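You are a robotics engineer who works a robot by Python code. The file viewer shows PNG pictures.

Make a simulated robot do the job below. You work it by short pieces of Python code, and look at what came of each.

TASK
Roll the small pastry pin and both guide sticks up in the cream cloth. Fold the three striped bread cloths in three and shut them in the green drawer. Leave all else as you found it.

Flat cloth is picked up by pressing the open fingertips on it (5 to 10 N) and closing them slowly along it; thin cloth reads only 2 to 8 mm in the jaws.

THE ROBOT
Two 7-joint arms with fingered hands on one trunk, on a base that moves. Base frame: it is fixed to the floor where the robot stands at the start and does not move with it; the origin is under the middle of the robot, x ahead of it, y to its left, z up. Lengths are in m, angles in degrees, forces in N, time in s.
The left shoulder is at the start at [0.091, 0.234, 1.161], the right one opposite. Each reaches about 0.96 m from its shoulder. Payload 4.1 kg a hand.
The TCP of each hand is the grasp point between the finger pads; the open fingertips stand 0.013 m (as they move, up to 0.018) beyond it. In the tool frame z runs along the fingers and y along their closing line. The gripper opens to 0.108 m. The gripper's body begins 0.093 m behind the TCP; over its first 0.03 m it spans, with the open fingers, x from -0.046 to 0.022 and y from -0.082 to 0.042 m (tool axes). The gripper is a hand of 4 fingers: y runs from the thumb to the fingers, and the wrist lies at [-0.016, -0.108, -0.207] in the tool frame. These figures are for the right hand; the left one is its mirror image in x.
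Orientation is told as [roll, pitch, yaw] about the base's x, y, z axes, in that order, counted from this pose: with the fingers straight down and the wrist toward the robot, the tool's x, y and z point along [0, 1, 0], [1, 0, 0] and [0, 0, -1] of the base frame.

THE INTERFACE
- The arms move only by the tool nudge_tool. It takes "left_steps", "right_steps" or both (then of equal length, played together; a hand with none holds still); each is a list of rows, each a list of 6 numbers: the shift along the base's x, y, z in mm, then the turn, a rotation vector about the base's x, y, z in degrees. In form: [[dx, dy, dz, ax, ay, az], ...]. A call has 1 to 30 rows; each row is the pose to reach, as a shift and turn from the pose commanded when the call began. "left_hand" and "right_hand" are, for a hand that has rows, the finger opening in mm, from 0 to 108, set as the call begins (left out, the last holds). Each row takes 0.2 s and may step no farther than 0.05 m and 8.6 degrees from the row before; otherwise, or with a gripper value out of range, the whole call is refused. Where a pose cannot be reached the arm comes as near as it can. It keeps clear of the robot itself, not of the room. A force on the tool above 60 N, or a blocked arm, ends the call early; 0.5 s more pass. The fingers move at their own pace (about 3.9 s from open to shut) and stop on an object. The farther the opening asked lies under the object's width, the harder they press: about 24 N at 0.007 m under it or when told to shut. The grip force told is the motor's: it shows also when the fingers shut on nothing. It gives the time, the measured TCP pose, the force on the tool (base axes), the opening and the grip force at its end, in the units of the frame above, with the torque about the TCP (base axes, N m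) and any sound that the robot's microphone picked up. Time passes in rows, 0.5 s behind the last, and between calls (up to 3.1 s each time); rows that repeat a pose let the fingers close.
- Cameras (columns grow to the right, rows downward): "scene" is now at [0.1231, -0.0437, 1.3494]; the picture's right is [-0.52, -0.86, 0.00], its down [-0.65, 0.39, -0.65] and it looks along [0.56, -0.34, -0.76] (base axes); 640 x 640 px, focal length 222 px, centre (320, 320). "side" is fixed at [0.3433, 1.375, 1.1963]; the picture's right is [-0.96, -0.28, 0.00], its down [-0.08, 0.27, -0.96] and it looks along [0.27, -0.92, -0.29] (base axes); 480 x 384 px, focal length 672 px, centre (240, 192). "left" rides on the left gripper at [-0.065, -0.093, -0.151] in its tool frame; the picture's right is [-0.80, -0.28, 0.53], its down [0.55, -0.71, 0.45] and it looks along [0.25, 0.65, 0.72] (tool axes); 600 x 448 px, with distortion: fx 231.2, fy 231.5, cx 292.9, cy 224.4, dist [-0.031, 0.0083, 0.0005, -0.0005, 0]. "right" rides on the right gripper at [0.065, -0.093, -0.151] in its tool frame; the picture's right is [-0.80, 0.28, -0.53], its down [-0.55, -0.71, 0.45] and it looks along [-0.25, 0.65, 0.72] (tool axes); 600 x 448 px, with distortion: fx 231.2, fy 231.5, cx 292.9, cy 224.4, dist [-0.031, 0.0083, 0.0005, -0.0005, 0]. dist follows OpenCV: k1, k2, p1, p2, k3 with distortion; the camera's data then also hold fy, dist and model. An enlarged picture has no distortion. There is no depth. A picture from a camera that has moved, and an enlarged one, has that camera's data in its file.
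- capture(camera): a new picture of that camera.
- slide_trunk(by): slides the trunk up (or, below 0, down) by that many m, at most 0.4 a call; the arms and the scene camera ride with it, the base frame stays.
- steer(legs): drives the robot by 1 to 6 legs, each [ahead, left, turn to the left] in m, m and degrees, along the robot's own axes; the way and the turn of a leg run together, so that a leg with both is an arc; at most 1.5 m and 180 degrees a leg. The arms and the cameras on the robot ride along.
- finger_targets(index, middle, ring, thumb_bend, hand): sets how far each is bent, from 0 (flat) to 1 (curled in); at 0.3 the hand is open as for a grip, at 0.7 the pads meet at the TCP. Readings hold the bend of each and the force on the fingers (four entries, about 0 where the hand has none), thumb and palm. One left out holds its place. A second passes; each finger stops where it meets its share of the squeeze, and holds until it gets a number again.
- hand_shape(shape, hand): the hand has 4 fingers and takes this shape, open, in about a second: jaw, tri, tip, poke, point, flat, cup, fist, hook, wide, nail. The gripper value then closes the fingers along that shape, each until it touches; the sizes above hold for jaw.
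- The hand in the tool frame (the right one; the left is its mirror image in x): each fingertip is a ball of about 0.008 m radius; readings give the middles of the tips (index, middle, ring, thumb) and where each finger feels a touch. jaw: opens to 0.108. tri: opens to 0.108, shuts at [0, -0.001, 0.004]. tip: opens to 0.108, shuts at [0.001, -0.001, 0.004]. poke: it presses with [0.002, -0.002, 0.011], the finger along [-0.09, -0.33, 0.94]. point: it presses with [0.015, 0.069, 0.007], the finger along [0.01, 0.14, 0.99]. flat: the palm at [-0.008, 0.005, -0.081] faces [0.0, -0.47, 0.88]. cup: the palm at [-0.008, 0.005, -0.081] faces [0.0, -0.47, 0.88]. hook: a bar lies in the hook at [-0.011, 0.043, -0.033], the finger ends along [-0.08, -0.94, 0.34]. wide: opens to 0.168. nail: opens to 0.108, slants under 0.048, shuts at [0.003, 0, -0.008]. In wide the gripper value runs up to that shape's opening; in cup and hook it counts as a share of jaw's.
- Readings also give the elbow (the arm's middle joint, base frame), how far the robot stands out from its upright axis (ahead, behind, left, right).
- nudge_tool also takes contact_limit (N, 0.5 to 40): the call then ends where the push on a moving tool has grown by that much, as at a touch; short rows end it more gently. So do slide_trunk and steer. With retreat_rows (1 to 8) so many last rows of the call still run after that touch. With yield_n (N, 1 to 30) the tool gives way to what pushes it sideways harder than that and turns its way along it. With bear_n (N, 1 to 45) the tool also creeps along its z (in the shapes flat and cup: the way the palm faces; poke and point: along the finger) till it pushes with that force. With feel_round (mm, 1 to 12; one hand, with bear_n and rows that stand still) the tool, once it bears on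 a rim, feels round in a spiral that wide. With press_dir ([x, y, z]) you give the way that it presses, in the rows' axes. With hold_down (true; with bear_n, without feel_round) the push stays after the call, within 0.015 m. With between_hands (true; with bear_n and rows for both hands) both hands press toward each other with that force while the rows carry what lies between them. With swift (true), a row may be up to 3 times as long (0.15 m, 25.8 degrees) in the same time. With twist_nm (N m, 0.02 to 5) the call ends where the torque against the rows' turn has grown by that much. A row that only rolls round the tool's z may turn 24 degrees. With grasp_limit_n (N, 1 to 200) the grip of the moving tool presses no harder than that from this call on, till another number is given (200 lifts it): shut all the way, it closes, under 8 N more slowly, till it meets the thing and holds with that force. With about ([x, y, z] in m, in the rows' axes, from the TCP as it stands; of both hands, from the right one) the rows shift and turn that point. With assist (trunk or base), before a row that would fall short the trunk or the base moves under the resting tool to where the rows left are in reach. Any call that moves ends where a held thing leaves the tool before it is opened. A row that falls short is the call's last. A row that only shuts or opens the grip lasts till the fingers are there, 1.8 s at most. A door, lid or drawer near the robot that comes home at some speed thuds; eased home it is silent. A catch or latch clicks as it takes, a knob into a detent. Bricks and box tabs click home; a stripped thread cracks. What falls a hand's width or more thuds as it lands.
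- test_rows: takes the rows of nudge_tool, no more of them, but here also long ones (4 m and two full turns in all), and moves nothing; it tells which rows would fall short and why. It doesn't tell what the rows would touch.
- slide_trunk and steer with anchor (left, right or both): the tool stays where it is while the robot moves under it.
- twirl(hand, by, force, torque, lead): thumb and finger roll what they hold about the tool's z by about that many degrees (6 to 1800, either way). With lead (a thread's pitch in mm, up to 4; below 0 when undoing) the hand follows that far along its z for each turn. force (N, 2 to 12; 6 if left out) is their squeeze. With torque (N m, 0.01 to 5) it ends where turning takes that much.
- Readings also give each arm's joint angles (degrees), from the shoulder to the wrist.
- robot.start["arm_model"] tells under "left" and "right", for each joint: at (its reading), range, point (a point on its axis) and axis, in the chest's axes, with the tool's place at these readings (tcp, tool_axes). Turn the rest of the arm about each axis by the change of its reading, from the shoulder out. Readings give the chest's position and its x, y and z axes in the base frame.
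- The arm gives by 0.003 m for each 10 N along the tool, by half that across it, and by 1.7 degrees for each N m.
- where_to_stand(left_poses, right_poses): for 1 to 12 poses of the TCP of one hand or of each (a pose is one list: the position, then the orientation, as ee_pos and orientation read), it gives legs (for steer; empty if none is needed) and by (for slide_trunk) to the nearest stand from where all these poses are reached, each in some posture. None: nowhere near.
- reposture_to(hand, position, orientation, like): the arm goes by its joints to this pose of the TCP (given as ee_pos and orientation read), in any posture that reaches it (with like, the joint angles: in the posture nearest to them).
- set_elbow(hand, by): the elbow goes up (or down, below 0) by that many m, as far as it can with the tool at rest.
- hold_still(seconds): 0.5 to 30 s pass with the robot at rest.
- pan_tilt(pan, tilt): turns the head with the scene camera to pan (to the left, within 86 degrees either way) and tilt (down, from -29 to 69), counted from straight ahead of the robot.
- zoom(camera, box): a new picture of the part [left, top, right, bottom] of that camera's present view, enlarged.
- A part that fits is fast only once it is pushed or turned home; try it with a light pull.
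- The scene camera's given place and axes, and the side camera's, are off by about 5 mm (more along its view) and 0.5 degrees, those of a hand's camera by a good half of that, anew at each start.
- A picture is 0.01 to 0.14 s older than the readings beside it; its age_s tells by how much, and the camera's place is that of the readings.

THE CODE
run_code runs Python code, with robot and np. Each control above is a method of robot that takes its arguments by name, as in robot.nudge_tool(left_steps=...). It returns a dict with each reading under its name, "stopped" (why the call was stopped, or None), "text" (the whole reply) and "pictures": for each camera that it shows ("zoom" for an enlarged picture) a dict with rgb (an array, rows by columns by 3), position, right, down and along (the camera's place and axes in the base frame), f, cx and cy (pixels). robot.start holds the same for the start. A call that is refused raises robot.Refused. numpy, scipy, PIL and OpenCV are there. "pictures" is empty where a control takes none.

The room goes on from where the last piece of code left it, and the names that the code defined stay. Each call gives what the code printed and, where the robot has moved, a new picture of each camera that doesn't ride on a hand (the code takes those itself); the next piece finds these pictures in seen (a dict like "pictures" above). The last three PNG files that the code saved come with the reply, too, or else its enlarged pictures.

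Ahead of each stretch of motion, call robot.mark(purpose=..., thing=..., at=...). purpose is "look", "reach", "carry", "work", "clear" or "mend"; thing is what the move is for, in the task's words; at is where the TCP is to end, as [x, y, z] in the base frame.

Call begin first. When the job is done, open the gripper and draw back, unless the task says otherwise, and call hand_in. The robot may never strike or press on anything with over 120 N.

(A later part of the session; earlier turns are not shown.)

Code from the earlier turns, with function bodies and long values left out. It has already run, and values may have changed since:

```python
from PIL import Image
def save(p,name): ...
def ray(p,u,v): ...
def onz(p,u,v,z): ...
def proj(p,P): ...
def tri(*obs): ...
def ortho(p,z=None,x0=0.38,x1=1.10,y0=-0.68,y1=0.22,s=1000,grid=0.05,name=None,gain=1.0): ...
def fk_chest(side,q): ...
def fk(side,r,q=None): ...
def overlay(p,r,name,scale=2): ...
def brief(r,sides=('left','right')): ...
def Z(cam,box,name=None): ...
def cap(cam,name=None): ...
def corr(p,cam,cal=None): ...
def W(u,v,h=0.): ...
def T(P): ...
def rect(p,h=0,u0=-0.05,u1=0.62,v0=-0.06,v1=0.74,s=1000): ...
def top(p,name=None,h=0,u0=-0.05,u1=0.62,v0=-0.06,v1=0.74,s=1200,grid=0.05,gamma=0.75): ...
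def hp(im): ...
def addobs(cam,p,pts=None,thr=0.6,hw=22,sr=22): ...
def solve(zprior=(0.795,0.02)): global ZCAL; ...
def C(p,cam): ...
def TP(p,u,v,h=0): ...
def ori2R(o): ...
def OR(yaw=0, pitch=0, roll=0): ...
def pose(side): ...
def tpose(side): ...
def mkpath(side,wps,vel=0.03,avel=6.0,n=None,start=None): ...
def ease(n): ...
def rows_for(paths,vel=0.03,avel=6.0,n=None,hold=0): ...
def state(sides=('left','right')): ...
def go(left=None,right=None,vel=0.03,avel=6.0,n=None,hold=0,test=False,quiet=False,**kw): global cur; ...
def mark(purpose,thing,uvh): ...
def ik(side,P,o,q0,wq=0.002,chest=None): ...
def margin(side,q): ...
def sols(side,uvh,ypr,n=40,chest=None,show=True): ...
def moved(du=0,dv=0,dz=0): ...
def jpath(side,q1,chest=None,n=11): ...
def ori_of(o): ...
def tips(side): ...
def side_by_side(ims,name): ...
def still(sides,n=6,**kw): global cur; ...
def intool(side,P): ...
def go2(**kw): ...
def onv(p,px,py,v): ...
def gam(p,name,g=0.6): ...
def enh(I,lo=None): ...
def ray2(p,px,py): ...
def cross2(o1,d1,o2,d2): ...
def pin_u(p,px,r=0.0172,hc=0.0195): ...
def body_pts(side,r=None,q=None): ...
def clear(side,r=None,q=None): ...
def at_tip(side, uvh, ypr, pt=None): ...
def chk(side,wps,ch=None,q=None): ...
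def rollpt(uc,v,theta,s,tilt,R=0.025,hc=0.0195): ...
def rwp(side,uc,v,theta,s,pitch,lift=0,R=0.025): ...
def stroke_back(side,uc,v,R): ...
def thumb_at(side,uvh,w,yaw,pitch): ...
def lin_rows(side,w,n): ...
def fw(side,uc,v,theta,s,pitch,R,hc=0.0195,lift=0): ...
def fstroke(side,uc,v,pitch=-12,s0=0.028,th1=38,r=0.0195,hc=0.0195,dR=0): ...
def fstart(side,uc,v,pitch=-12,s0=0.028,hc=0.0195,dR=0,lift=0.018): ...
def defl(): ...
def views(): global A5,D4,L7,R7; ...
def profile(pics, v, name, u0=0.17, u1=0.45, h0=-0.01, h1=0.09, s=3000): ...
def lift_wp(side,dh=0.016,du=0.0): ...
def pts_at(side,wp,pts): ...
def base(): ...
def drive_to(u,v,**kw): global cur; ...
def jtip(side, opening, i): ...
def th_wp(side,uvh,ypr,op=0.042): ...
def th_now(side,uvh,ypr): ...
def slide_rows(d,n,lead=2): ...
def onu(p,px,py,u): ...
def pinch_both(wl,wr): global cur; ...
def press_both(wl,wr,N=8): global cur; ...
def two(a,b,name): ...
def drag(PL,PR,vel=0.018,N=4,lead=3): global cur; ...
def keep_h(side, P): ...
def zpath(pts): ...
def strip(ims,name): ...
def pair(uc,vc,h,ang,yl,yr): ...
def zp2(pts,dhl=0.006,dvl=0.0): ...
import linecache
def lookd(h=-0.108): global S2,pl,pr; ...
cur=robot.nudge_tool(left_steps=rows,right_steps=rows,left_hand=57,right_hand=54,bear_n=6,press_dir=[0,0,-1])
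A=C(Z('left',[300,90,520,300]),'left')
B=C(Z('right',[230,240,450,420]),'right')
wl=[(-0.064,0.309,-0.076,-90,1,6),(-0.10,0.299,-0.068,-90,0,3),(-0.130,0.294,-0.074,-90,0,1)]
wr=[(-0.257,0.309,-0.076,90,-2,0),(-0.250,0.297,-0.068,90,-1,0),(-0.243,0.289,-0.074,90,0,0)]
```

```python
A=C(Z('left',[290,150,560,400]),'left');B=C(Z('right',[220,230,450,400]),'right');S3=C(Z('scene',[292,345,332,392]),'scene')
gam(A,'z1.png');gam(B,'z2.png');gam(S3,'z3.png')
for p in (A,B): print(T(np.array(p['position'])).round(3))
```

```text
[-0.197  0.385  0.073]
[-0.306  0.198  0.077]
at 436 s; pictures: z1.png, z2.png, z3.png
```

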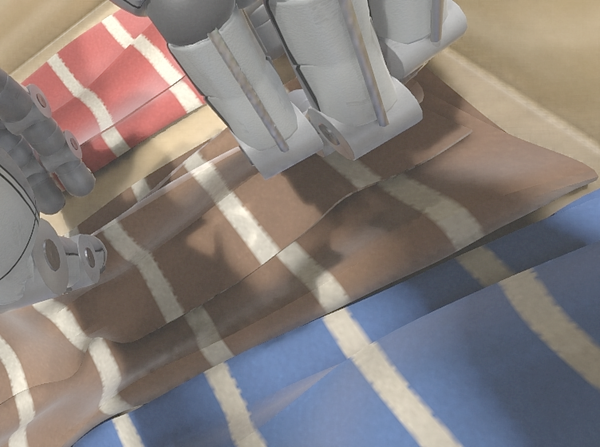

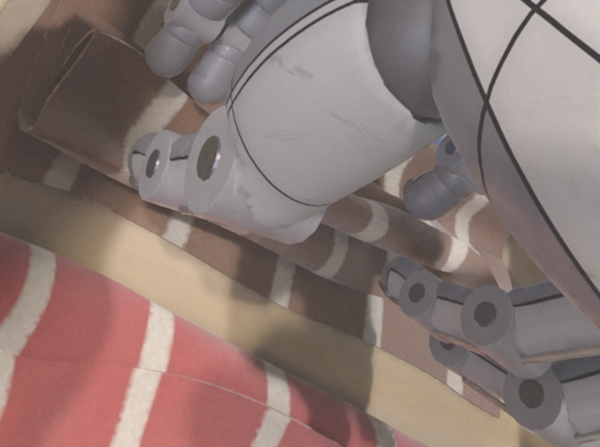

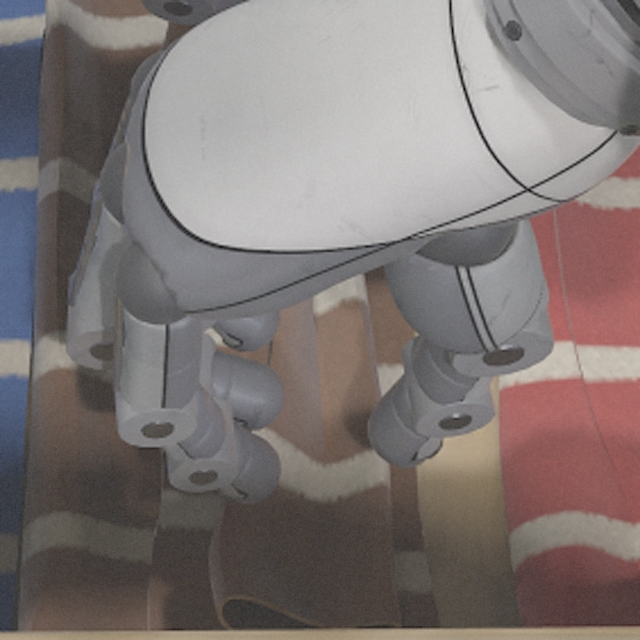

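```python
pr=C(cap('right'),'right');pl=C(cap('left'),'left')
S3=C(Z('scene',[320,345,370,395]),'scene')
gam(pr,'z1.png');gam(S3,'z2.png')
strip([top(p,None,h=-0.118,u0=-0.32,u1=0.01,v0=0.10,v1=0.28,s=2400,grid=0.02) for p in (S3,pl,pr)],'z3.png')
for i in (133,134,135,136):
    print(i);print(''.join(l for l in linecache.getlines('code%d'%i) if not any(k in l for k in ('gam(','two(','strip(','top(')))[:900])
```

```text
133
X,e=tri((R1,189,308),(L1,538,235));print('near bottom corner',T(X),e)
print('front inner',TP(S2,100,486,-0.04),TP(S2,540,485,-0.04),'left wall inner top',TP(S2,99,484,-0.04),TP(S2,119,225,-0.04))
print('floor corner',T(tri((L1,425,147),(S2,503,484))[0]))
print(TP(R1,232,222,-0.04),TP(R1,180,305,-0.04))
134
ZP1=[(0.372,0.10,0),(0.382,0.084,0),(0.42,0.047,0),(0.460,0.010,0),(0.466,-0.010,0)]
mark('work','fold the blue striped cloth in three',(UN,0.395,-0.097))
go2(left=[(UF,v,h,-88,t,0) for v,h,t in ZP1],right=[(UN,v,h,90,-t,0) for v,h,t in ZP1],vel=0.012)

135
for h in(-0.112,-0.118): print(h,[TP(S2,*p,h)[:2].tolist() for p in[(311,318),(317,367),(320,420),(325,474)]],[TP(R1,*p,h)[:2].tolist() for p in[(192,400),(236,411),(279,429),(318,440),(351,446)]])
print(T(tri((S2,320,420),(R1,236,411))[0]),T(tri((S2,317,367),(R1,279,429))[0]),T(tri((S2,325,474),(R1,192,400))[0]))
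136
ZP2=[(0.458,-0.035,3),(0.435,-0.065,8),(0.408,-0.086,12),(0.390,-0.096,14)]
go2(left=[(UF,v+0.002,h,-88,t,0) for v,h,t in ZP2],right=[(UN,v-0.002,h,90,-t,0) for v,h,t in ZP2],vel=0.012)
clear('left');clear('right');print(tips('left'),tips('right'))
at 436 s; pictures: z1.png, z2.png, z3.png
```

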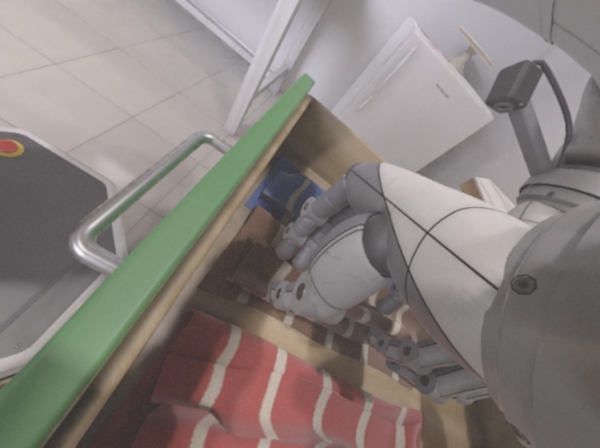

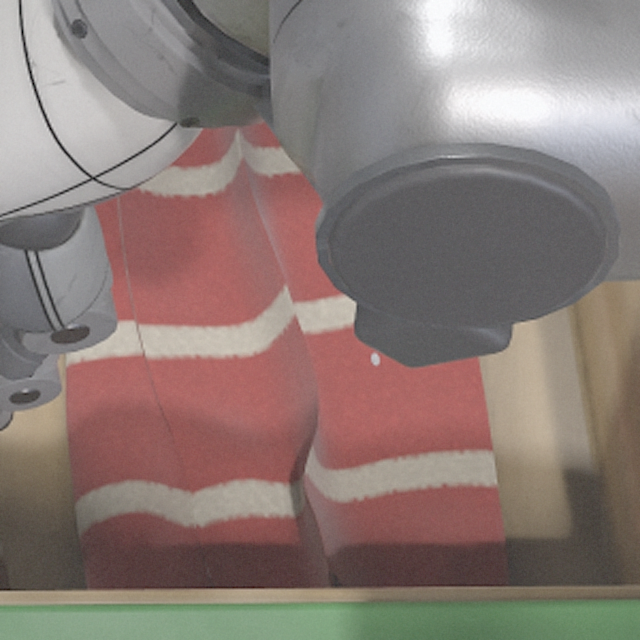

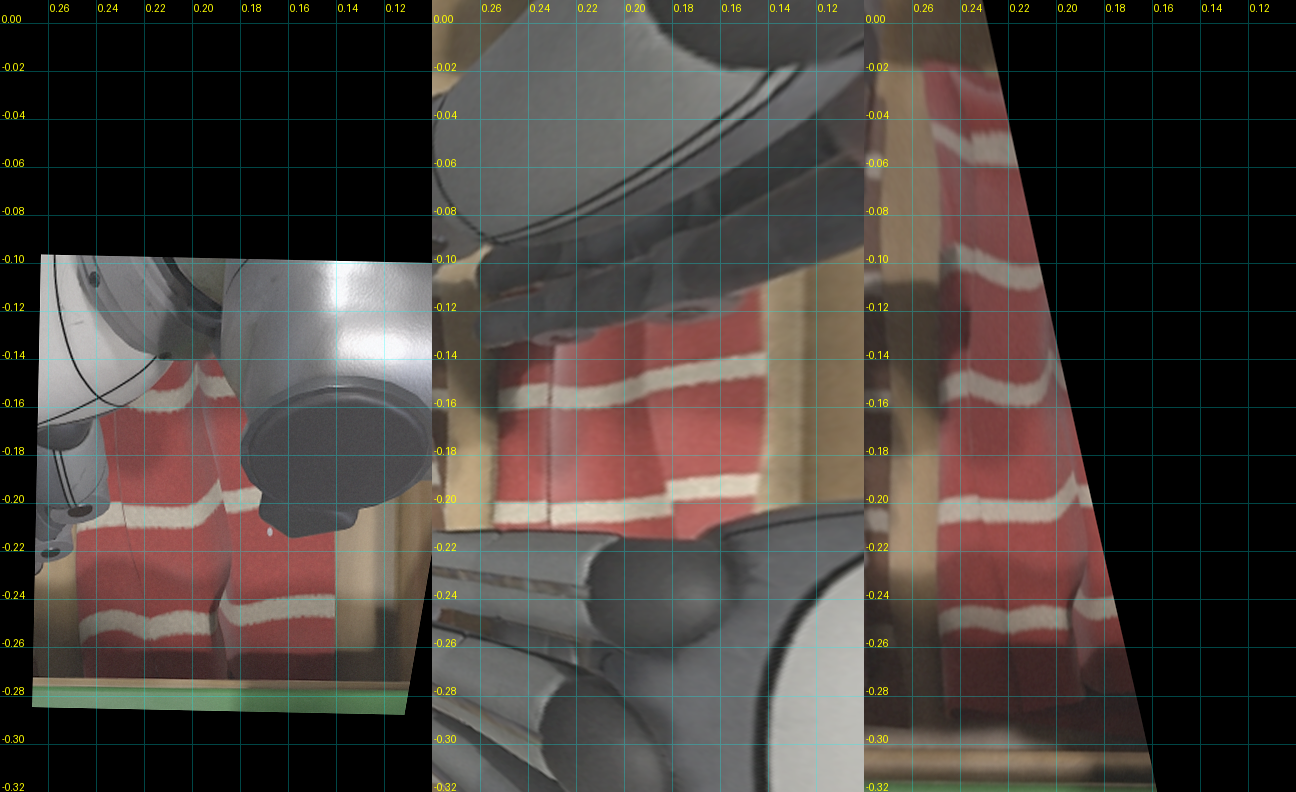

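```python
mark('mend','take up the brown striped cloth to fold it anew',(-0.257,0.307,-0.1))
wl=[(-0.10,0.303,-0.068,-90,0,4),(-0.066,0.309,-0.074,-90,0,7),(-0.064,0.309,-0.099,-90,0,7)]
wr=[(-0.250,0.298,-0.069,90,0,0),(-0.257,0.307,-0.075,90,0,0),(-0.257,0.307,-0.100,90,0,0)]
go2(left=wl,right=wr,vel=0.016,left_hand=28,right_hand=28)
still(['left','right'],n=1,left_hand=0,right_hand=0,grasp_limit_n=15)
wl,wr=zpath([(-0.256,0.309,-0.06,0,0,6),(-0.255,0.315,-0.02,0,0,3)])
wl=[(w[0]-0.002,)+w[1:] for w in wl]
go2(left=wl,right=wr,vel=0.012)
lookd(-0.118)
```

```text
t 437.6 stopped: None
  left uvh [-0.0644  0.3091 -0.099 ] ypr [-90.2   0.4   6.8] F [-1.6 -1.8  0.3] w 0.0288 gf 0.0 ff [0.1, 0.1, 0.1, 0.0, 0.1, 0.0]
    q [48.3, 33.5, -58.3, 90.4, 74.1, -55.1, -38.7] elbow [-0.322  0.652  0.151]
  right uvh [-0.2571  0.3064 -0.0998] ypr [89.7 -0.2 -0.1] F [-1.1 -0.  -0.6] w 0.0262 gf 0.1 ff [0.0, 0.1, 0.1, 0.1, 0.0, 0.1]
    q [43.9, 34.1, -73.3, 117.2, 52.7, -54.0, -3.9] elbow [-0.355 -0.127  0.125]
  >> ["left joints allow a turn about the tool's z of: [150.0, -70.0]", "right joints allow a turn about the tool's z of: [120.0, -80.0]"]
t 440.5 stopped: None
  left uvh [-0.0644  0.3093 -0.0986] ypr [-90.1   0.4   6.8] F [-2.4 -1.8  0.3] w 0.0 gf 15.1 ff [0.0, 0.1, 0.0, 0.1, 0.0, 0.1]
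    q [48.3, 33.6, -58.3, 90.6, 74.0, -55.1, -38.6] elbow [-0.322  0.652  0.151]
  right uvh [-0.257   0.3064 -0.0996] ypr [89.7 -0.2 -0.1] F [-0.4  0.2 -0.6] w 0.0 gf 15.4 ff [0.0, 0.1, 0.0, 0.0, 0.1, 0.0]
    q [43.9, 34.1, -73.3, 117.2, 52.7, -54.0, -3.9] elbow [-0.355 -0.127  0.125]
t 442.7 stopped: None
  left uvh [-0.0618  0.315  -0.0198] ypr [-90.   -0.2   3.2] F [-1.3 -0.9 -0.6] w 0.0 gf 14.9 ff [0.1, 0.1, 0.0, 0.0, 0.0, 0.1]
    q [53.2, 37.0, -54.2, 94.8, 81.5, -62.4, -34.7] elbow [-0.306  0.666  0.19 ]
  right uvh [-0.2548  0.3148 -0.0201] ypr [90.2  0.3 -0. ] F [ 1.3 -1.6 -2. ] w 0.0 gf 14.9 ff [0.0, 0.0, 0.1, 0.0, 0.0, 0.0]
    q [50.6, 35.3, -69.4, 124.1, 58.3, -60.3, 1.8] elbow [-0.324 -0.125  0.163]
  >> ["left joints allow a turn about the tool's z of: [150.0, -80.0]", "right joints allow a turn about the tool's z of: [100.0, -80.0]"]
at 443 s; pictures: scene, side, z2.png, z3.png, z1.png
```

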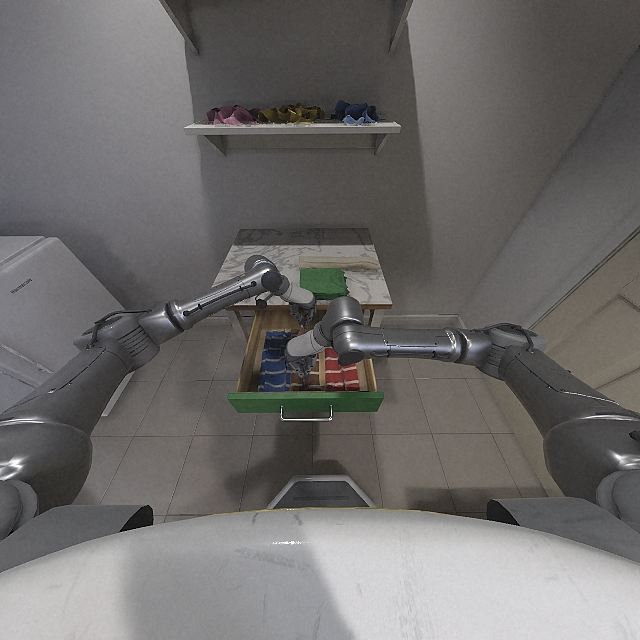

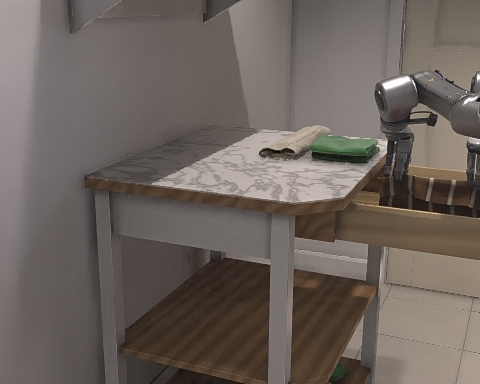

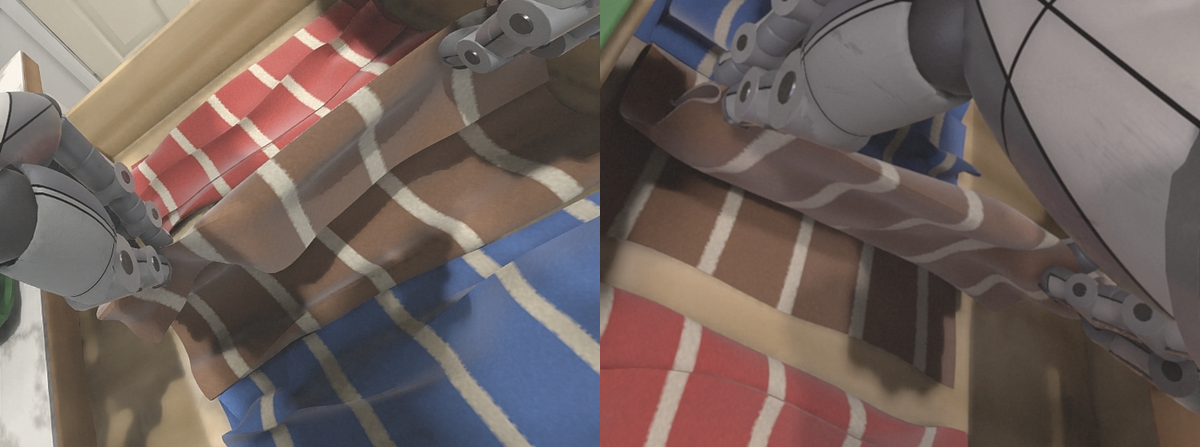

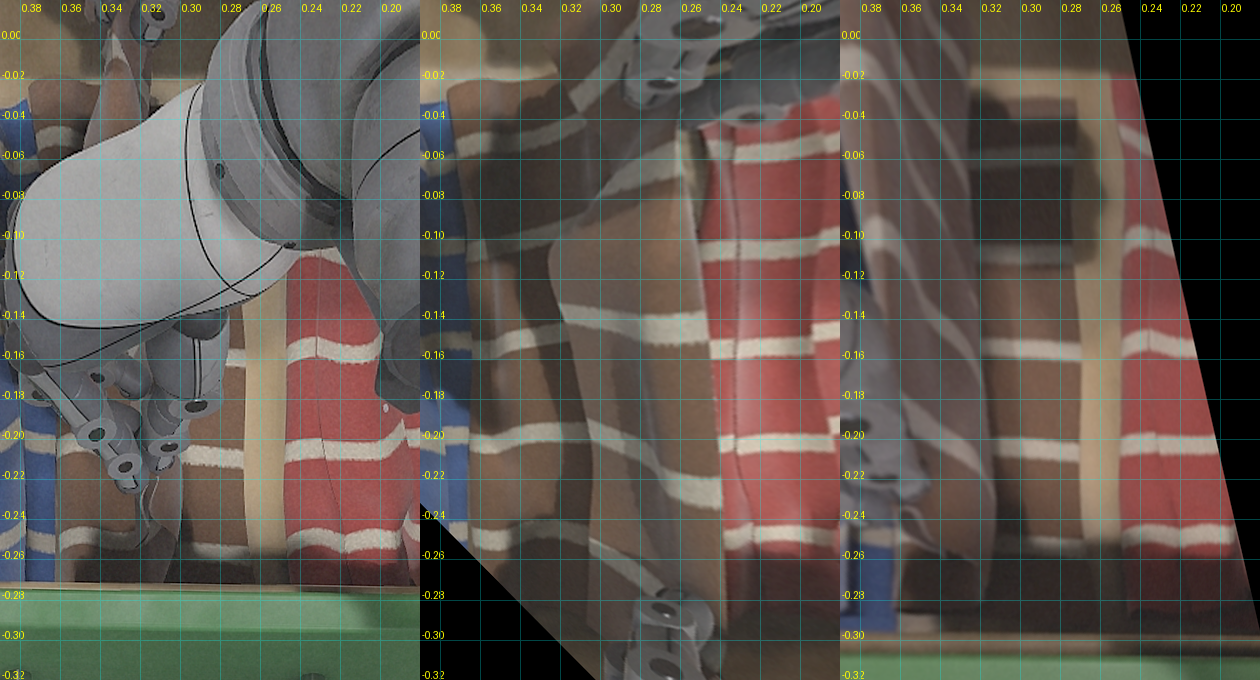

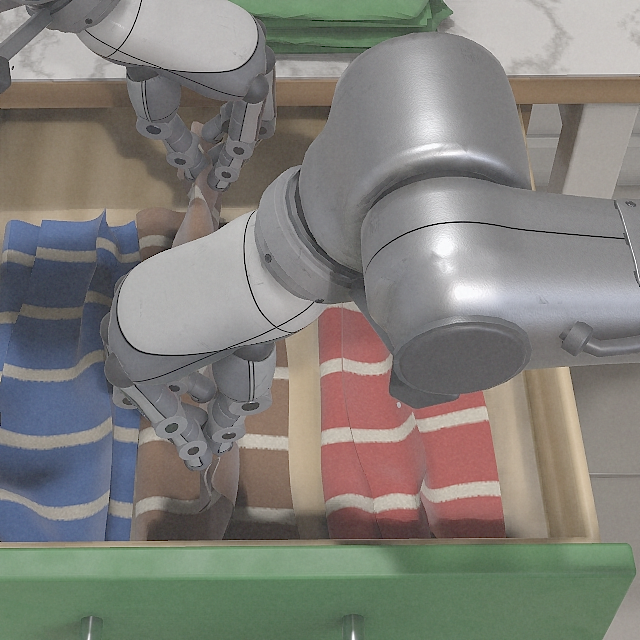

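```python
D1=C(Z('side',[370,150,480,238]),'side');A=C(Z('left',[270,100,560,400]),'left')
gam(D1,'z1.png',) ;gam(A,'z2.png')
im=np.clip(255*(D1['rgb']/255.)**0.5,0,255).astype('uint8');Image.fromarray(im).resize((960,768),Image.BICUBIC).save('z1.png')
print(tips('left'),tips('right'))
```

```text
[[-0.071   0.3103 -0.0255]
 [-0.0511  0.3109 -0.0248]
 [-0.0333  0.3137 -0.0198]
 [-0.063   0.3239 -0.0246]] [[-0.2653  0.3162 -0.0234]
 [-0.2431  0.3191 -0.0247]
 [-0.2267  0.3147 -0.0198]
 [-0.2561  0.3084 -0.0238]]
at 443 s; pictures: z2.png, z1.png
```

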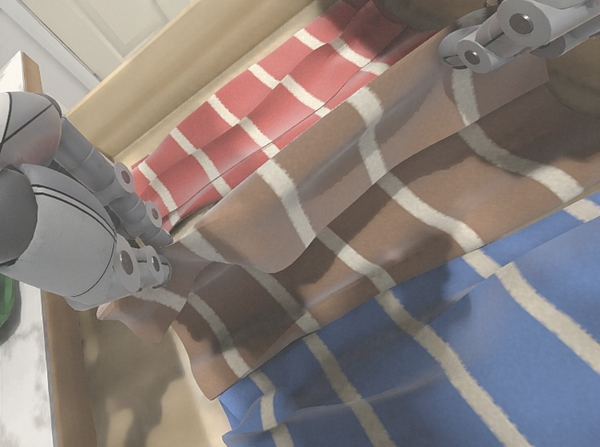

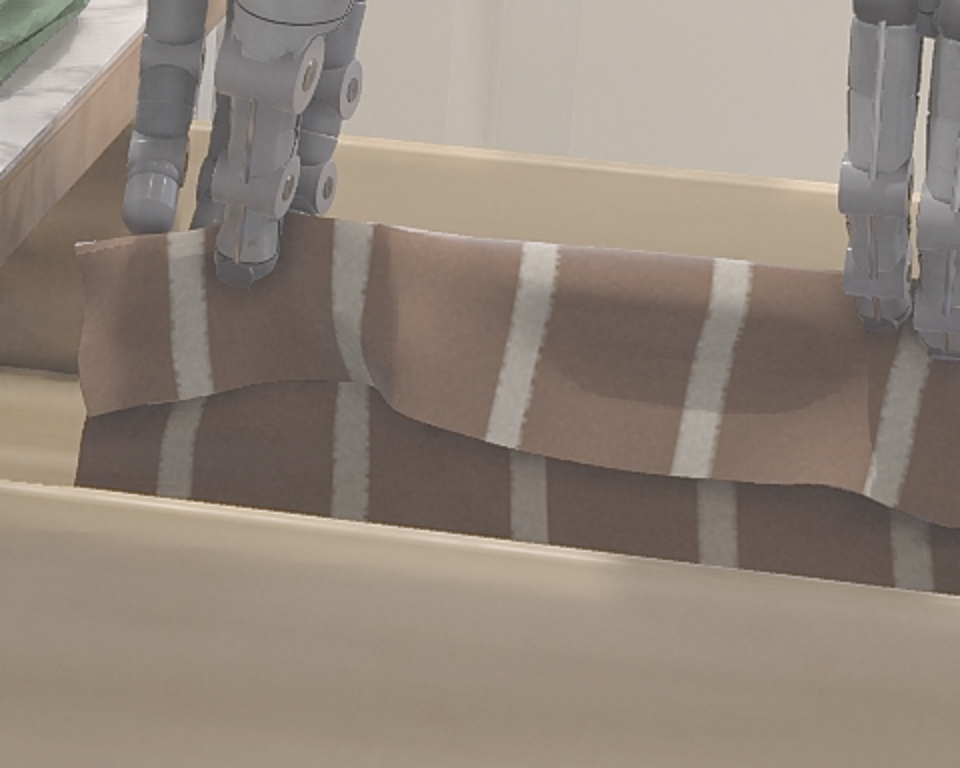

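```python
S1=C(Z('scene',[200,200,400,320]),'scene');D1=C(Z('side',[70,100,400,260]),'side')
strip([top(S1,None,h=0,u0=-0.05,u1=0.45,v0=0.2,v1=0.72,s=1300),top(D1,None,h=0,u0=-0.05,u1=0.45,v0=0.2,v1=0.72,s=1300)],'z1.png')
bu,bv,_=base();du,dv=-0.52-bu,0.545-bv;ch=moved(du,dv,0)
LAY=[(0.045,0.66,0.31,0,0,8),(0.045,0.668,0.275,0,0,8),(0.045,0.64,0.24,0,0,8),(0.045,0.54,0.14,0,0,5),(0.045,0.44,0.04,0,0,2),(0.045,0.43,0.026,0,0,0)]
wl,wr=zpath(LAY)
q=np.array(cur['left_joint angles'])
for w in wl:
    q=chk('left',[w],ch,q);B_=body_pts('left',ch,q);print({k:(round(v[:,0].max(),3),round(v[:,2].max(),3)) for k,v in B_.items()})
chk('right',wr,ch)
```

```text
[  0.24   0.66   0.31 -90.     0.     8.  ] err 0.01 [ 84.  39. -41.  67.  99. -87. -46.] m 28.0 elb [-0.06  0.9   0.39] left | wrist low [0.19 0.7  0.51] | fore low [0.17 0.69 0.5 ]
{'wrist': (np.float64(0.301), np.float64(0.596)), 'fore': (np.float64(0.213), np.float64(0.584)), 'elbow': (np.float64(0.017), np.float64(0.484)), 'upper': (np.float64(-0.044), np.float64(0.446)), 'cam': (np.float64(0.177), np.float64(0.473))}
[  0.24    0.668   0.275 -90.      0.      8.   ] err 0.00 [ 80.  40. -41.  69.  99. -85. -47.] m 30.0 elb [-0.06  0.91  0.36] left | wrist low [0.14 0.69 0.48] | fore low [0.15 0.7  0.49]
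{'wrist': (np.float64(0.301), np.float64(0.562)), 'fore': (np.float64(0.213), np.float64(0.55)), 'elbow': (np.float64(0.01), np.float64(0.461)), 'upper': (np.float64(-0.046), np.float64(0.424)), 'cam': (np.float64(0.177), np.float64(0.438))}
[  0.24   0.64   0.24 -90.     0.     8.  ] err 0.00 [ 78.  37. -43.  71.  96. -82. -45.] m 33.0 elb [-0.06  0.9   0.34] left | wrist low [0.17 0.69 0.43] | fore low [0.19 0.69 0.42]
{'wrist': (np.float64(0.302), np.float64(0.526)), 'fore': (np.float64(0.212), np.float64(0.516)), 'elbow': (np.float64(0.009), np.float64(0.44)), 'upper': (np.float64(-0.045), np.float64(0.413)), 'cam': (np.float64(0.177), np.float64(0.403))}
[  0.24   0.54   0.14 -90.     0.     5.  ] err 0.00 [ 76.  25. -48.  63.  91. -74. -45.] m 41.0 elb [-0.05  0.83  0.3 ] left | wrist low [0.26 0.68 0.28] (under shelf top 0.37) | fore low [0.12 0.68 0.3 ] | cam low [0.14 0.65 0.26]
{'wrist': (np.float64(0.312), np.float64(0.429)), 'fore': (np.float64(0.224), np.float64(0.421)), 'elbow': (np.float64(0.02), np.float64(0.395)), 'upper': (np.float64(-0.04), np.float64(0.399)), 'cam': (np.float64(0.184), np.float64(0.306))}
[ 2.4e-01  4.4e-01  4.0e-02 -9.0e+01  0.0e+00  2.0e+00] err 0.02 [ 80.   4. -50.  32.  91. -68. -57.] m 27.0 elb [-0.06  0.69  0.29] left | wrist low [0.27 0.57 0.18] | fore low [0.04 0.64 0.22] | elbow low [-0.01  0.68  0.23] | cam low [0.15 0.55 0.17]
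{'wrist': (np.float64(0.319), np.float64(0.341)), 'fore': (np.float64(0.242), np.float64(0.331)), 'elbow': (np.float64(0.02), np.float64(0.383)), 'upper': (np.float64(-0.042), np.float64(0.395)), 'cam': (np.float64(0.19), np.float64(0.209))}
[ 2.4e-01  4.3e-01  2.6e-02 -9.0e+01  0.0e+00  0.0e+00] err 0.61 [ 82.  -1. -47.  21.  91. -67. -63.] m 19.0 elb [-0.07  0.66  0.3 ] left | wrist low [0.26 0.56 0.16] | fore low [0.21 0.49 0.22] | elbow low [-0.02  0.68  0.27] | cam low [0.15 0.54 0.16]
{'wrist': (np.float64(0.314), np.float64(0.331)), 'fore': (np.float64(0.244), np.float64(0.326)), 'elbow': (np.float64(0.014), np.float64(0.394)), 'upper': (np.float64(-0.047), np.float64(0.398)), 'cam': (np.float64(0.188), np.float64(0.196))}
[4.5e-02 6.6e-01 3.1e-01 9.0e+01 0.0e+00 0.0e+00] err 0.00 [ 85.  28. -45.  99.  95. -79.  -3.] m 36.0 elb [-0.05  0.26  0.37] right | wrist low [0.17 0.55 0.47] | fore low [0.01 0.36 0.37] | elbow low [-0.    0.25  0.28] | cam low [-0.    0.55  0.44]
[4.50e-02 6.68e-01 2.75e-01 9.00e+01 0.00e+00 0.00e+00] err 0.00 [ 82.  27. -48. 101.  92. -77.  -3.] m 38.0 elb [-0.05  0.26  0.35] right | wrist low [0.17 0.55 0.43] | fore low [0.   0.37 0.35] | elbow low [-0.01  0.25  0.26] | cam low [-0.    0.59  0.41]
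[4.5e-02 6.4e-01 2.4e-01 9.0e+01 0.0e+00 0.0e+00] err 0.00 [ 77.  30. -48. 105.  90. -76.  -4.] m 39.0 elb [-0.06  0.23  0.32] right | wrist low [0.17 0.52 0.4 ] | fore low [-0.    0.34  0.32] | elbow low [-0.01  0.22  0.23] | cam low [0.   0.57 0.37]
[4.5e-02 5.4e-01 1.4e-01 9.0e+01 0.0e+00 0.0e+00] err 0.00 [ 63.  41. -49. 113.  88. -72. -13.] m 31.0 elb [-0.1   0.14  0.26] right | wrist low [0.16 0.41 0.29] | fore low [-0.01  0.3   0.25] | cam low [0.   0.47 0.27]
[4.5e-02 4.4e-01 4.0e-02 9.0e+01 0.0e+00 0.0e+00] err 0.00 [ 50.  50. -49. 113.  88. -67. -28.] m 31.0 elb [-0.17  0.08  0.22] right | wrist low [0.14 0.29 0.17] | fore low [0.01 0.24 0.18] | cam low [-0.    0.37  0.17]
[4.5e-02 4.3e-01 2.6e-02 9.0e+01 0.0e+00 0.0e+00] err 0.00 [ 49.  50. -49. 112.  88. -66. -30.] m 32.0 elb [-0.17  0.07  0.21] right | wrist low [0.14 0.28 0.16] | fore low [0.12 0.3  0.16] | cam low [-0.    0.36  0.16]
at 443 s; pictures: z1.png
```

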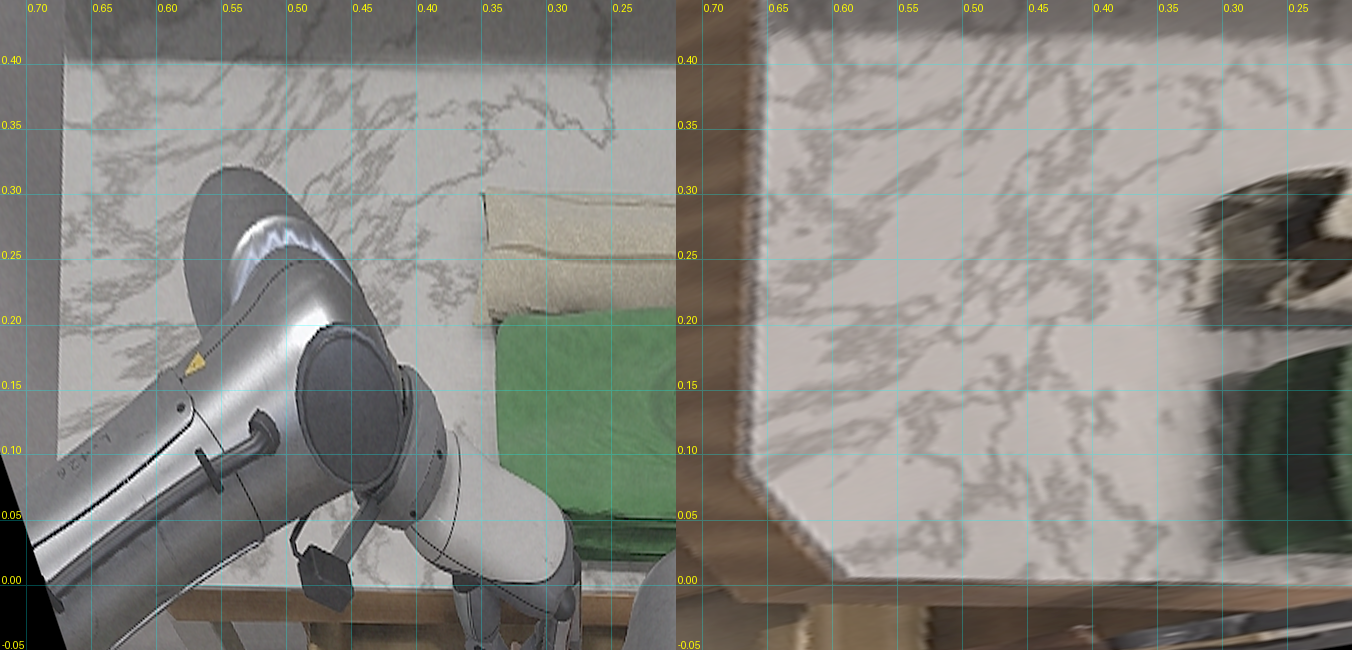

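```python
mark('mend','spread the brown striped cloth on the table',(0.04,0.42,0.03))
wl,wr=zpath([(-0.253,0.33,0.06,0,0,2),(-0.251,0.325,0.17,0,0,3),(-0.245,0.35,0.335,0,0,6)])
wl=[(w[0]-0.002,)+w[1:] for w in wl]
chk('left',wl);chk('right',wr)
go2(left=wl,right=wr,vel=0.025)
drive_to(-0.51,0.51)
D1=C(Z('side',[200,0,480,224]),'side');gam(D1,'z1.png')
pl=C(cap('left'),'left');pr=C(cap('right'),'right');two(pl,pr,'z2.png')
```

```text
[-6.0e-02  3.3e-01  6.0e-02 -9.0e+01  0.0e+00  2.0e+00] err 0.00 [ 58.  41. -50.  98.  88. -68. -31.] m 46.0 elb [-0.29  0.68  0.23] left | wrist low [-0.02  0.46  0.21]
[-5.80e-02  3.25e-01  1.70e-01 -9.00e+01  0.00e+00  3.00e+00] err 0.00 [ 67.  43. -46. 100.  94. -74. -26.] m 41.0 elb [-0.27  0.68  0.29] left | wrist low [-0.01  0.45  0.32]
[-5.20e-02  3.50e-01  3.35e-01 -9.00e+01  0.00e+00  6.00e+00] err 0.00 [ 80.  47. -39.  95. 104. -85. -25.] m 30.0 elb [-0.27  0.68  0.38] left | wrist low [-0.01  0.48  0.49]
[-2.53e-01  3.30e-01  6.00e-02  9.00e+01  0.00e+00  0.00e+00] err 0.00 [ 58.  35. -64. 128.  66. -65.   7.] m 16.0 elb [-0.29 -0.11  0.21] right
[-0.251  0.325  0.17  90.     0.     0.   ] err 0.00 [ 68.  38. -55. 131.  79. -70.  11.] m 13.0 elb [-0.27 -0.11  0.28] right
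[-0.245  0.35   0.335 90.     0.     0.   ] err 0.00 [ 86.  37. -44. 121.  98. -77.  14.] m 23.0 elb [-0.24 -0.07  0.39] right
t 447.2 stopped: None
  left uvh [-0.0516  0.3489  0.3349] ypr [-89.9   0.    6. ] F [-1.  -1.8 -0.1] w 0.0 gf 14.7 ff [0.1, 0.0, 0.0, 0.1, 0.1, 0.0]
    q [80.3, 47.8, -39.4, 95.9, 104.0, -84.4, -24.0] elbow [-0.27   0.68   0.384]
  right uvh [-0.2451  0.3494  0.3351] ypr [90.1 -0.1  0.4] F [ 0.8 -1.  -2.2] w 0.0 gf 15.2 ff [0.0, 0.0, 0.0, 0.0, 0.1, 0.0]
    q [86.4, 36.8, -43.8, 121.4, 98.8, -76.9, 14.5] elbow [-0.245 -0.071  0.398]
  >> ["left joints allow a turn about the tool's z of: [130.0, -80.0]", "right joints allow a turn about the tool's z of: [170.0, -80.0]"]
leg [np.float64(0.1899), np.float64(0.2463), 0.5] base (np.float64(-0.5115), np.float64(0.5199), 0.0) stopped None
t 450.1 stopped: None
  left uvh [0.1383 0.5986 0.3347] ypr [-89.4   0.    6. ] F [-2.2 -1.6 -1.1] w 0.0 gf 15.2 ff [0.0, 0.1, 0.1, 0.1, 0.1, 0.1]
    q [80.3, 47.9, -39.4, 95.9, 103.9, -84.4, -24.0] elbow [-0.082  0.928  0.384]
  right uvh [-0.0551  0.5978  0.3348] ypr [90.6 -0.1  0.4] F [ 0.3  0.4 -0.5] w 0.0 gf 15.1 ff [0.1, 0.0, 0.0, 0.0, 0.0, 0.1]
    q [86.3, 36.8, -43.9, 121.4, 98.7, -76.9, 14.6] elbow [-0.052  0.178  0.398]
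at 451 s; pictures: scene, side, z1.png, z2.png
```

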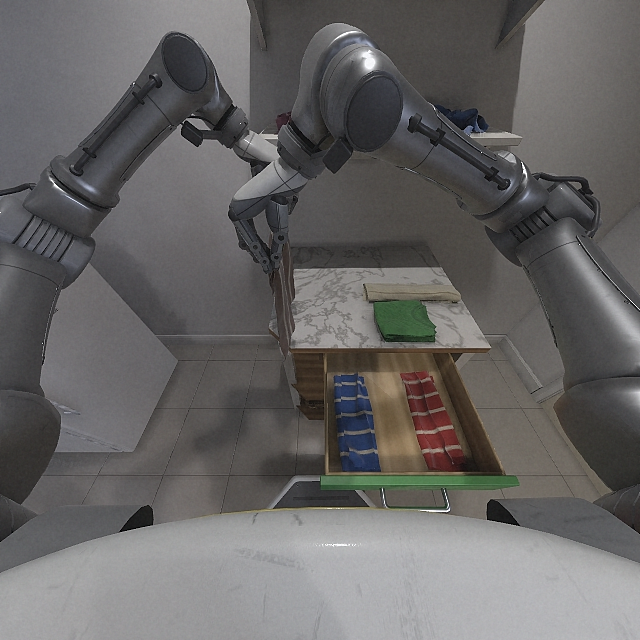

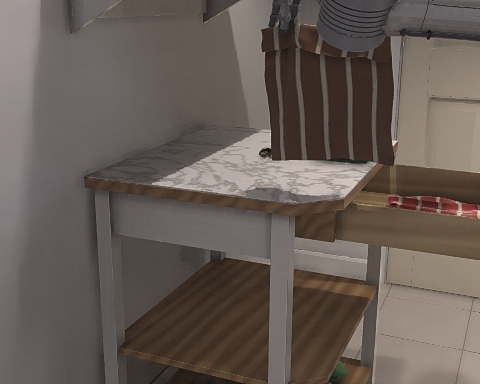

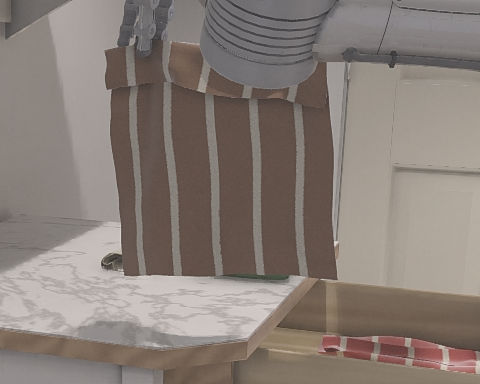

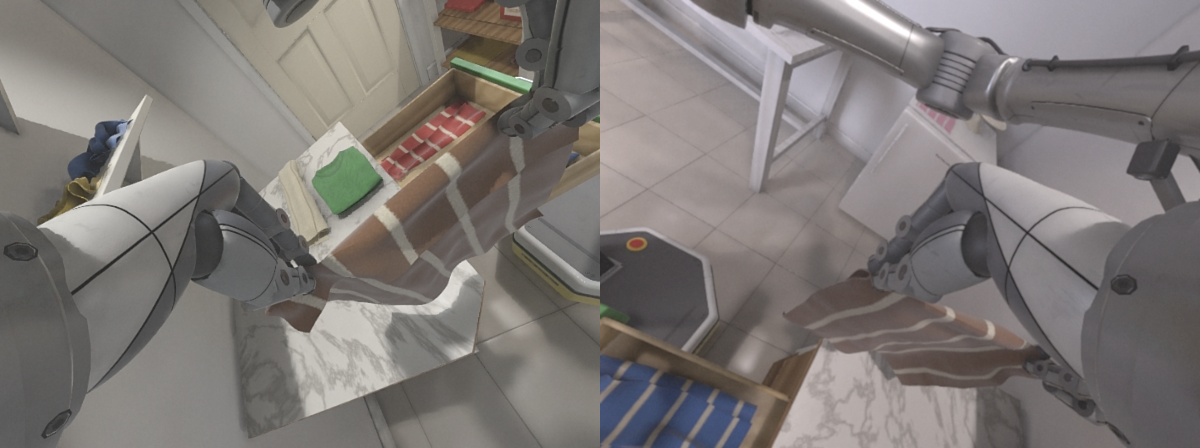

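```python
print('bottom',[onv(D1,*p,0.598) for p in[(123,275),(220,275),(337,279)]])
print('top',[onv(D1,*p,0.598) for p in[(106,50),(175,42),(326,62)]],'hem',[onv(D1,*p,0.61) for p in[(107,88),(160,82),(250,98),(327,108)]])
S2=C(Z('scene',[310,345,520,500]),'scene');gam(S2,'z1.png')
top(S2,'z2.png',h=-0.118,u0=-0.33,u1=0.02,v0=0.09,v1=0.52,s=2200,grid=0.02)
```

```text
bottom [array([0.1606, 0.598 , 0.0662]), array([0.0392, 0.598 , 0.0772]), array([-0.0973,  0.598 ,  0.0848])]
top [array([0.1853, 0.598 , 0.3338]), array([0.1017, 0.598 , 0.3441]), array([-0.0701,  0.598 ,  0.3254])] hem [array([0.1792, 0.61  , 0.2913]), array([0.1148, 0.61  , 0.2999]), array([0.0094, 0.61  , 0.2852]), array([-0.0762,  0.61  ,  0.2772])]
at 454 s; pictures: z1.png, z2.png
```

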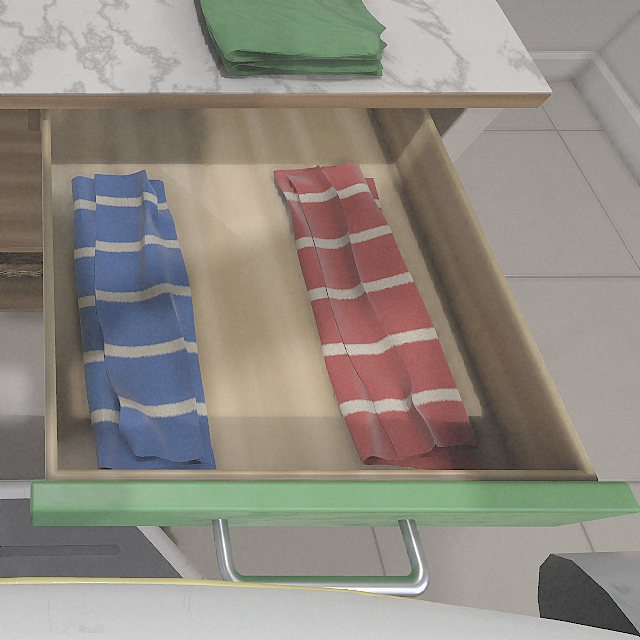

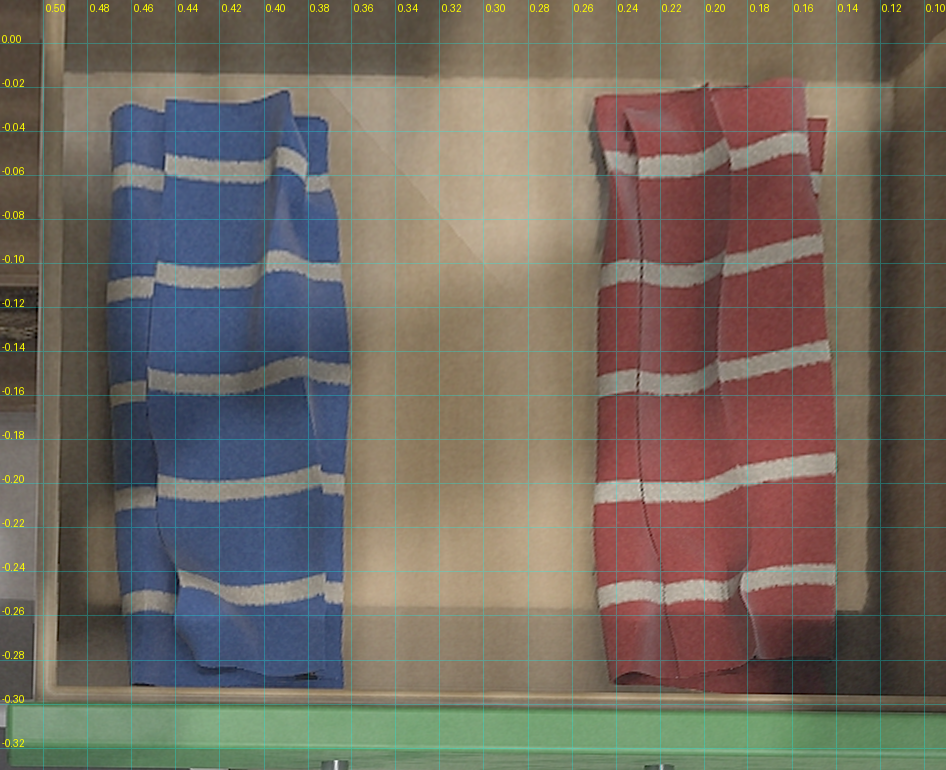

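```python
SEP=0.194
LAY=[(0.03,0.655,0.30,0,0,9),(0.04,0.655,0.272,0,0,10),(0.04,0.640,0.250,0,0,10),(0.04,0.53,0.14,0,0,8),(0.04,0.435,0.045,0,0,5),(0.04,0.424,0.030,0,0,4)]
wl,wr=zpath(LAY)
q=np.array(cur['left_joint angles'])
for w in wl:
    q=chk('left',[w],cur,q);B_=body_pts('left',cur,q);print('   far',round(B_['wrist'][:,0].max(),3))
go2(left=wl[:2],right=wr[:2],vel=0.025)
go2(left=wl[2:],right=wr[2:],vel=0.016)
S1=C(Z('scene',[230,230,400,370]),'scene');D1=C(Z('side',[150,90,400,290]),'side')
pl=C(cap('left'),'left');pr=C(cap('right'),'right');two(pl,pr,'z2.png')
strip([top(p,None,h=0.002,u0=-0.03,u1=0.33,v0=0.33,v1=0.70,s=1300,grid=0.05) for p in (S1,pl,D1)],'z3.png')
```

```text
[  0.224   0.655   0.3   -90.      0.      9.   ] err 0.00 [ 80.  45. -41.  77. 101. -86. -43.] m 29.0 elb [-0.07  0.91  0.37] left | wrist low [0.12 0.68 0.5 ] | fore low [0.15 0.69 0.49]
   far 0.282
[  0.234   0.655   0.272 -90.      0.     10.   ] err 0.00 [ 78.  44. -41.  77.  99. -83. -45.] m 32.0 elb [-0.07  0.91  0.36] left | wrist low [0.18 0.69 0.47] | fore low [0.15 0.69 0.46]
   far 0.289
[  0.234   0.64    0.25  -90.      0.     10.   ] err 0.00 [ 76.  43. -42.  78.  98. -81. -45.] m 34.0 elb [-0.07  0.91  0.34] left | wrist low [0.16 0.69 0.43] | fore low [0.17 0.69 0.43]
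   far 0.289
[  0.234   0.53    0.14  -90.      0.      8.   ] err 0.00 [ 73.  30. -49.  74.  90. -71. -41.] m 44.0 elb [-0.05  0.84  0.29] left | wrist low [0.25 0.67 0.29] | fore low [0.11 0.68 0.29] | cam low [0.13 0.6  0.26]
   far 0.296
[ 2.34e-01  4.35e-01  4.50e-02 -9.00e+01  0.00e+00  5.00e+00] err 0.00 [ 73.  15. -54.  57.  87. -65. -46.] m 38.0 elb [-0.05  0.74  0.26] left | wrist low [0.25 0.58 0.19] | fore low [0.04 0.67 0.2 ] | elbow low [-0.01  0.68  0.19] | cam low [0.14 0.55 0.17]
   far 0.306
[ 2.34e-01  4.24e-01  3.00e-02 -9.00e+01  0.00e+00  4.00e+00] err 0.00 [ 73.  12. -54.  52.  87. -65. -48.] m 35.0 elb [-0.05  0.72  0.25] left | wrist low [0.27 0.55 0.17] | fore low [0.04 0.66 0.2 ] | elbow low [-0.01  0.7   0.17] | cam low [0.14 0.5  0.15]
   far 0.309
t 456.0 stopped: None
  left uvh [0.2336 0.6556 0.2719] ypr [-90.    0.   10.1] F [-1.4 -0.6 -0.3] w 0.0 gf 15.0 ff [0.1, 0.1, 0.0, 0.1, 0.0, 0.0]
    q [76.9, 44.3, -40.1, 78.2, 98.8, -83.7, -44.7] elbow [-0.074  0.914  0.356]
  right uvh [0.0403 0.6554 0.2718] ypr [90.2  0.   0.1] F [ 1.7 -1.   2.4] w 0.0 gf 15.0 ff [0.1, 0.1, 0.0, 0.0, 0.0, 0.1]
    q [84.5, 27.0, -51.1, 102.3, 91.4, -74.1, 1.0] elbow [-0.039  0.236  0.362]
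  >> ["left joints allow a turn about the tool's z of: [50.0, -60.0]", "right joints allow a turn about the tool's z of: [140.0, -80.0]"]
t 461.3 stopped: None
  left uvh [0.235  0.4217 0.0294] ypr [-90.    0.1   4.1] F [-3.  -2.3 -0.8] w 0.0 gf 14.9 ff [0.0, 0.1, 0.0, 0.0, 0.0, 0.0]
    q [72.6, 12.6, -53.2, 54.0, 86.3, -64.8, -46.7] elbow [-0.053  0.723  0.253]
  right uvh [0.0401 0.4225 0.0301] ypr [89.7 -0.1  0.1] F [0.7 0.5 0.7] w 0.0 gf 15.3 ff [0.1, 0.0, 0.0, 0.0, 0.0, 0.0]
    q [51.8, 50.9, -54.7, 116.4, 85.5, -62.0, -23.0] elbow [-0.153  0.038  0.227]
  >> ["left joints allow a turn about the tool's z of: [10.0, -80.0]", "right joints allow a turn about the tool's z of: [110.0, -80.0]"]
at 461 s; pictures: scene, side, z2.png, z3.png
```

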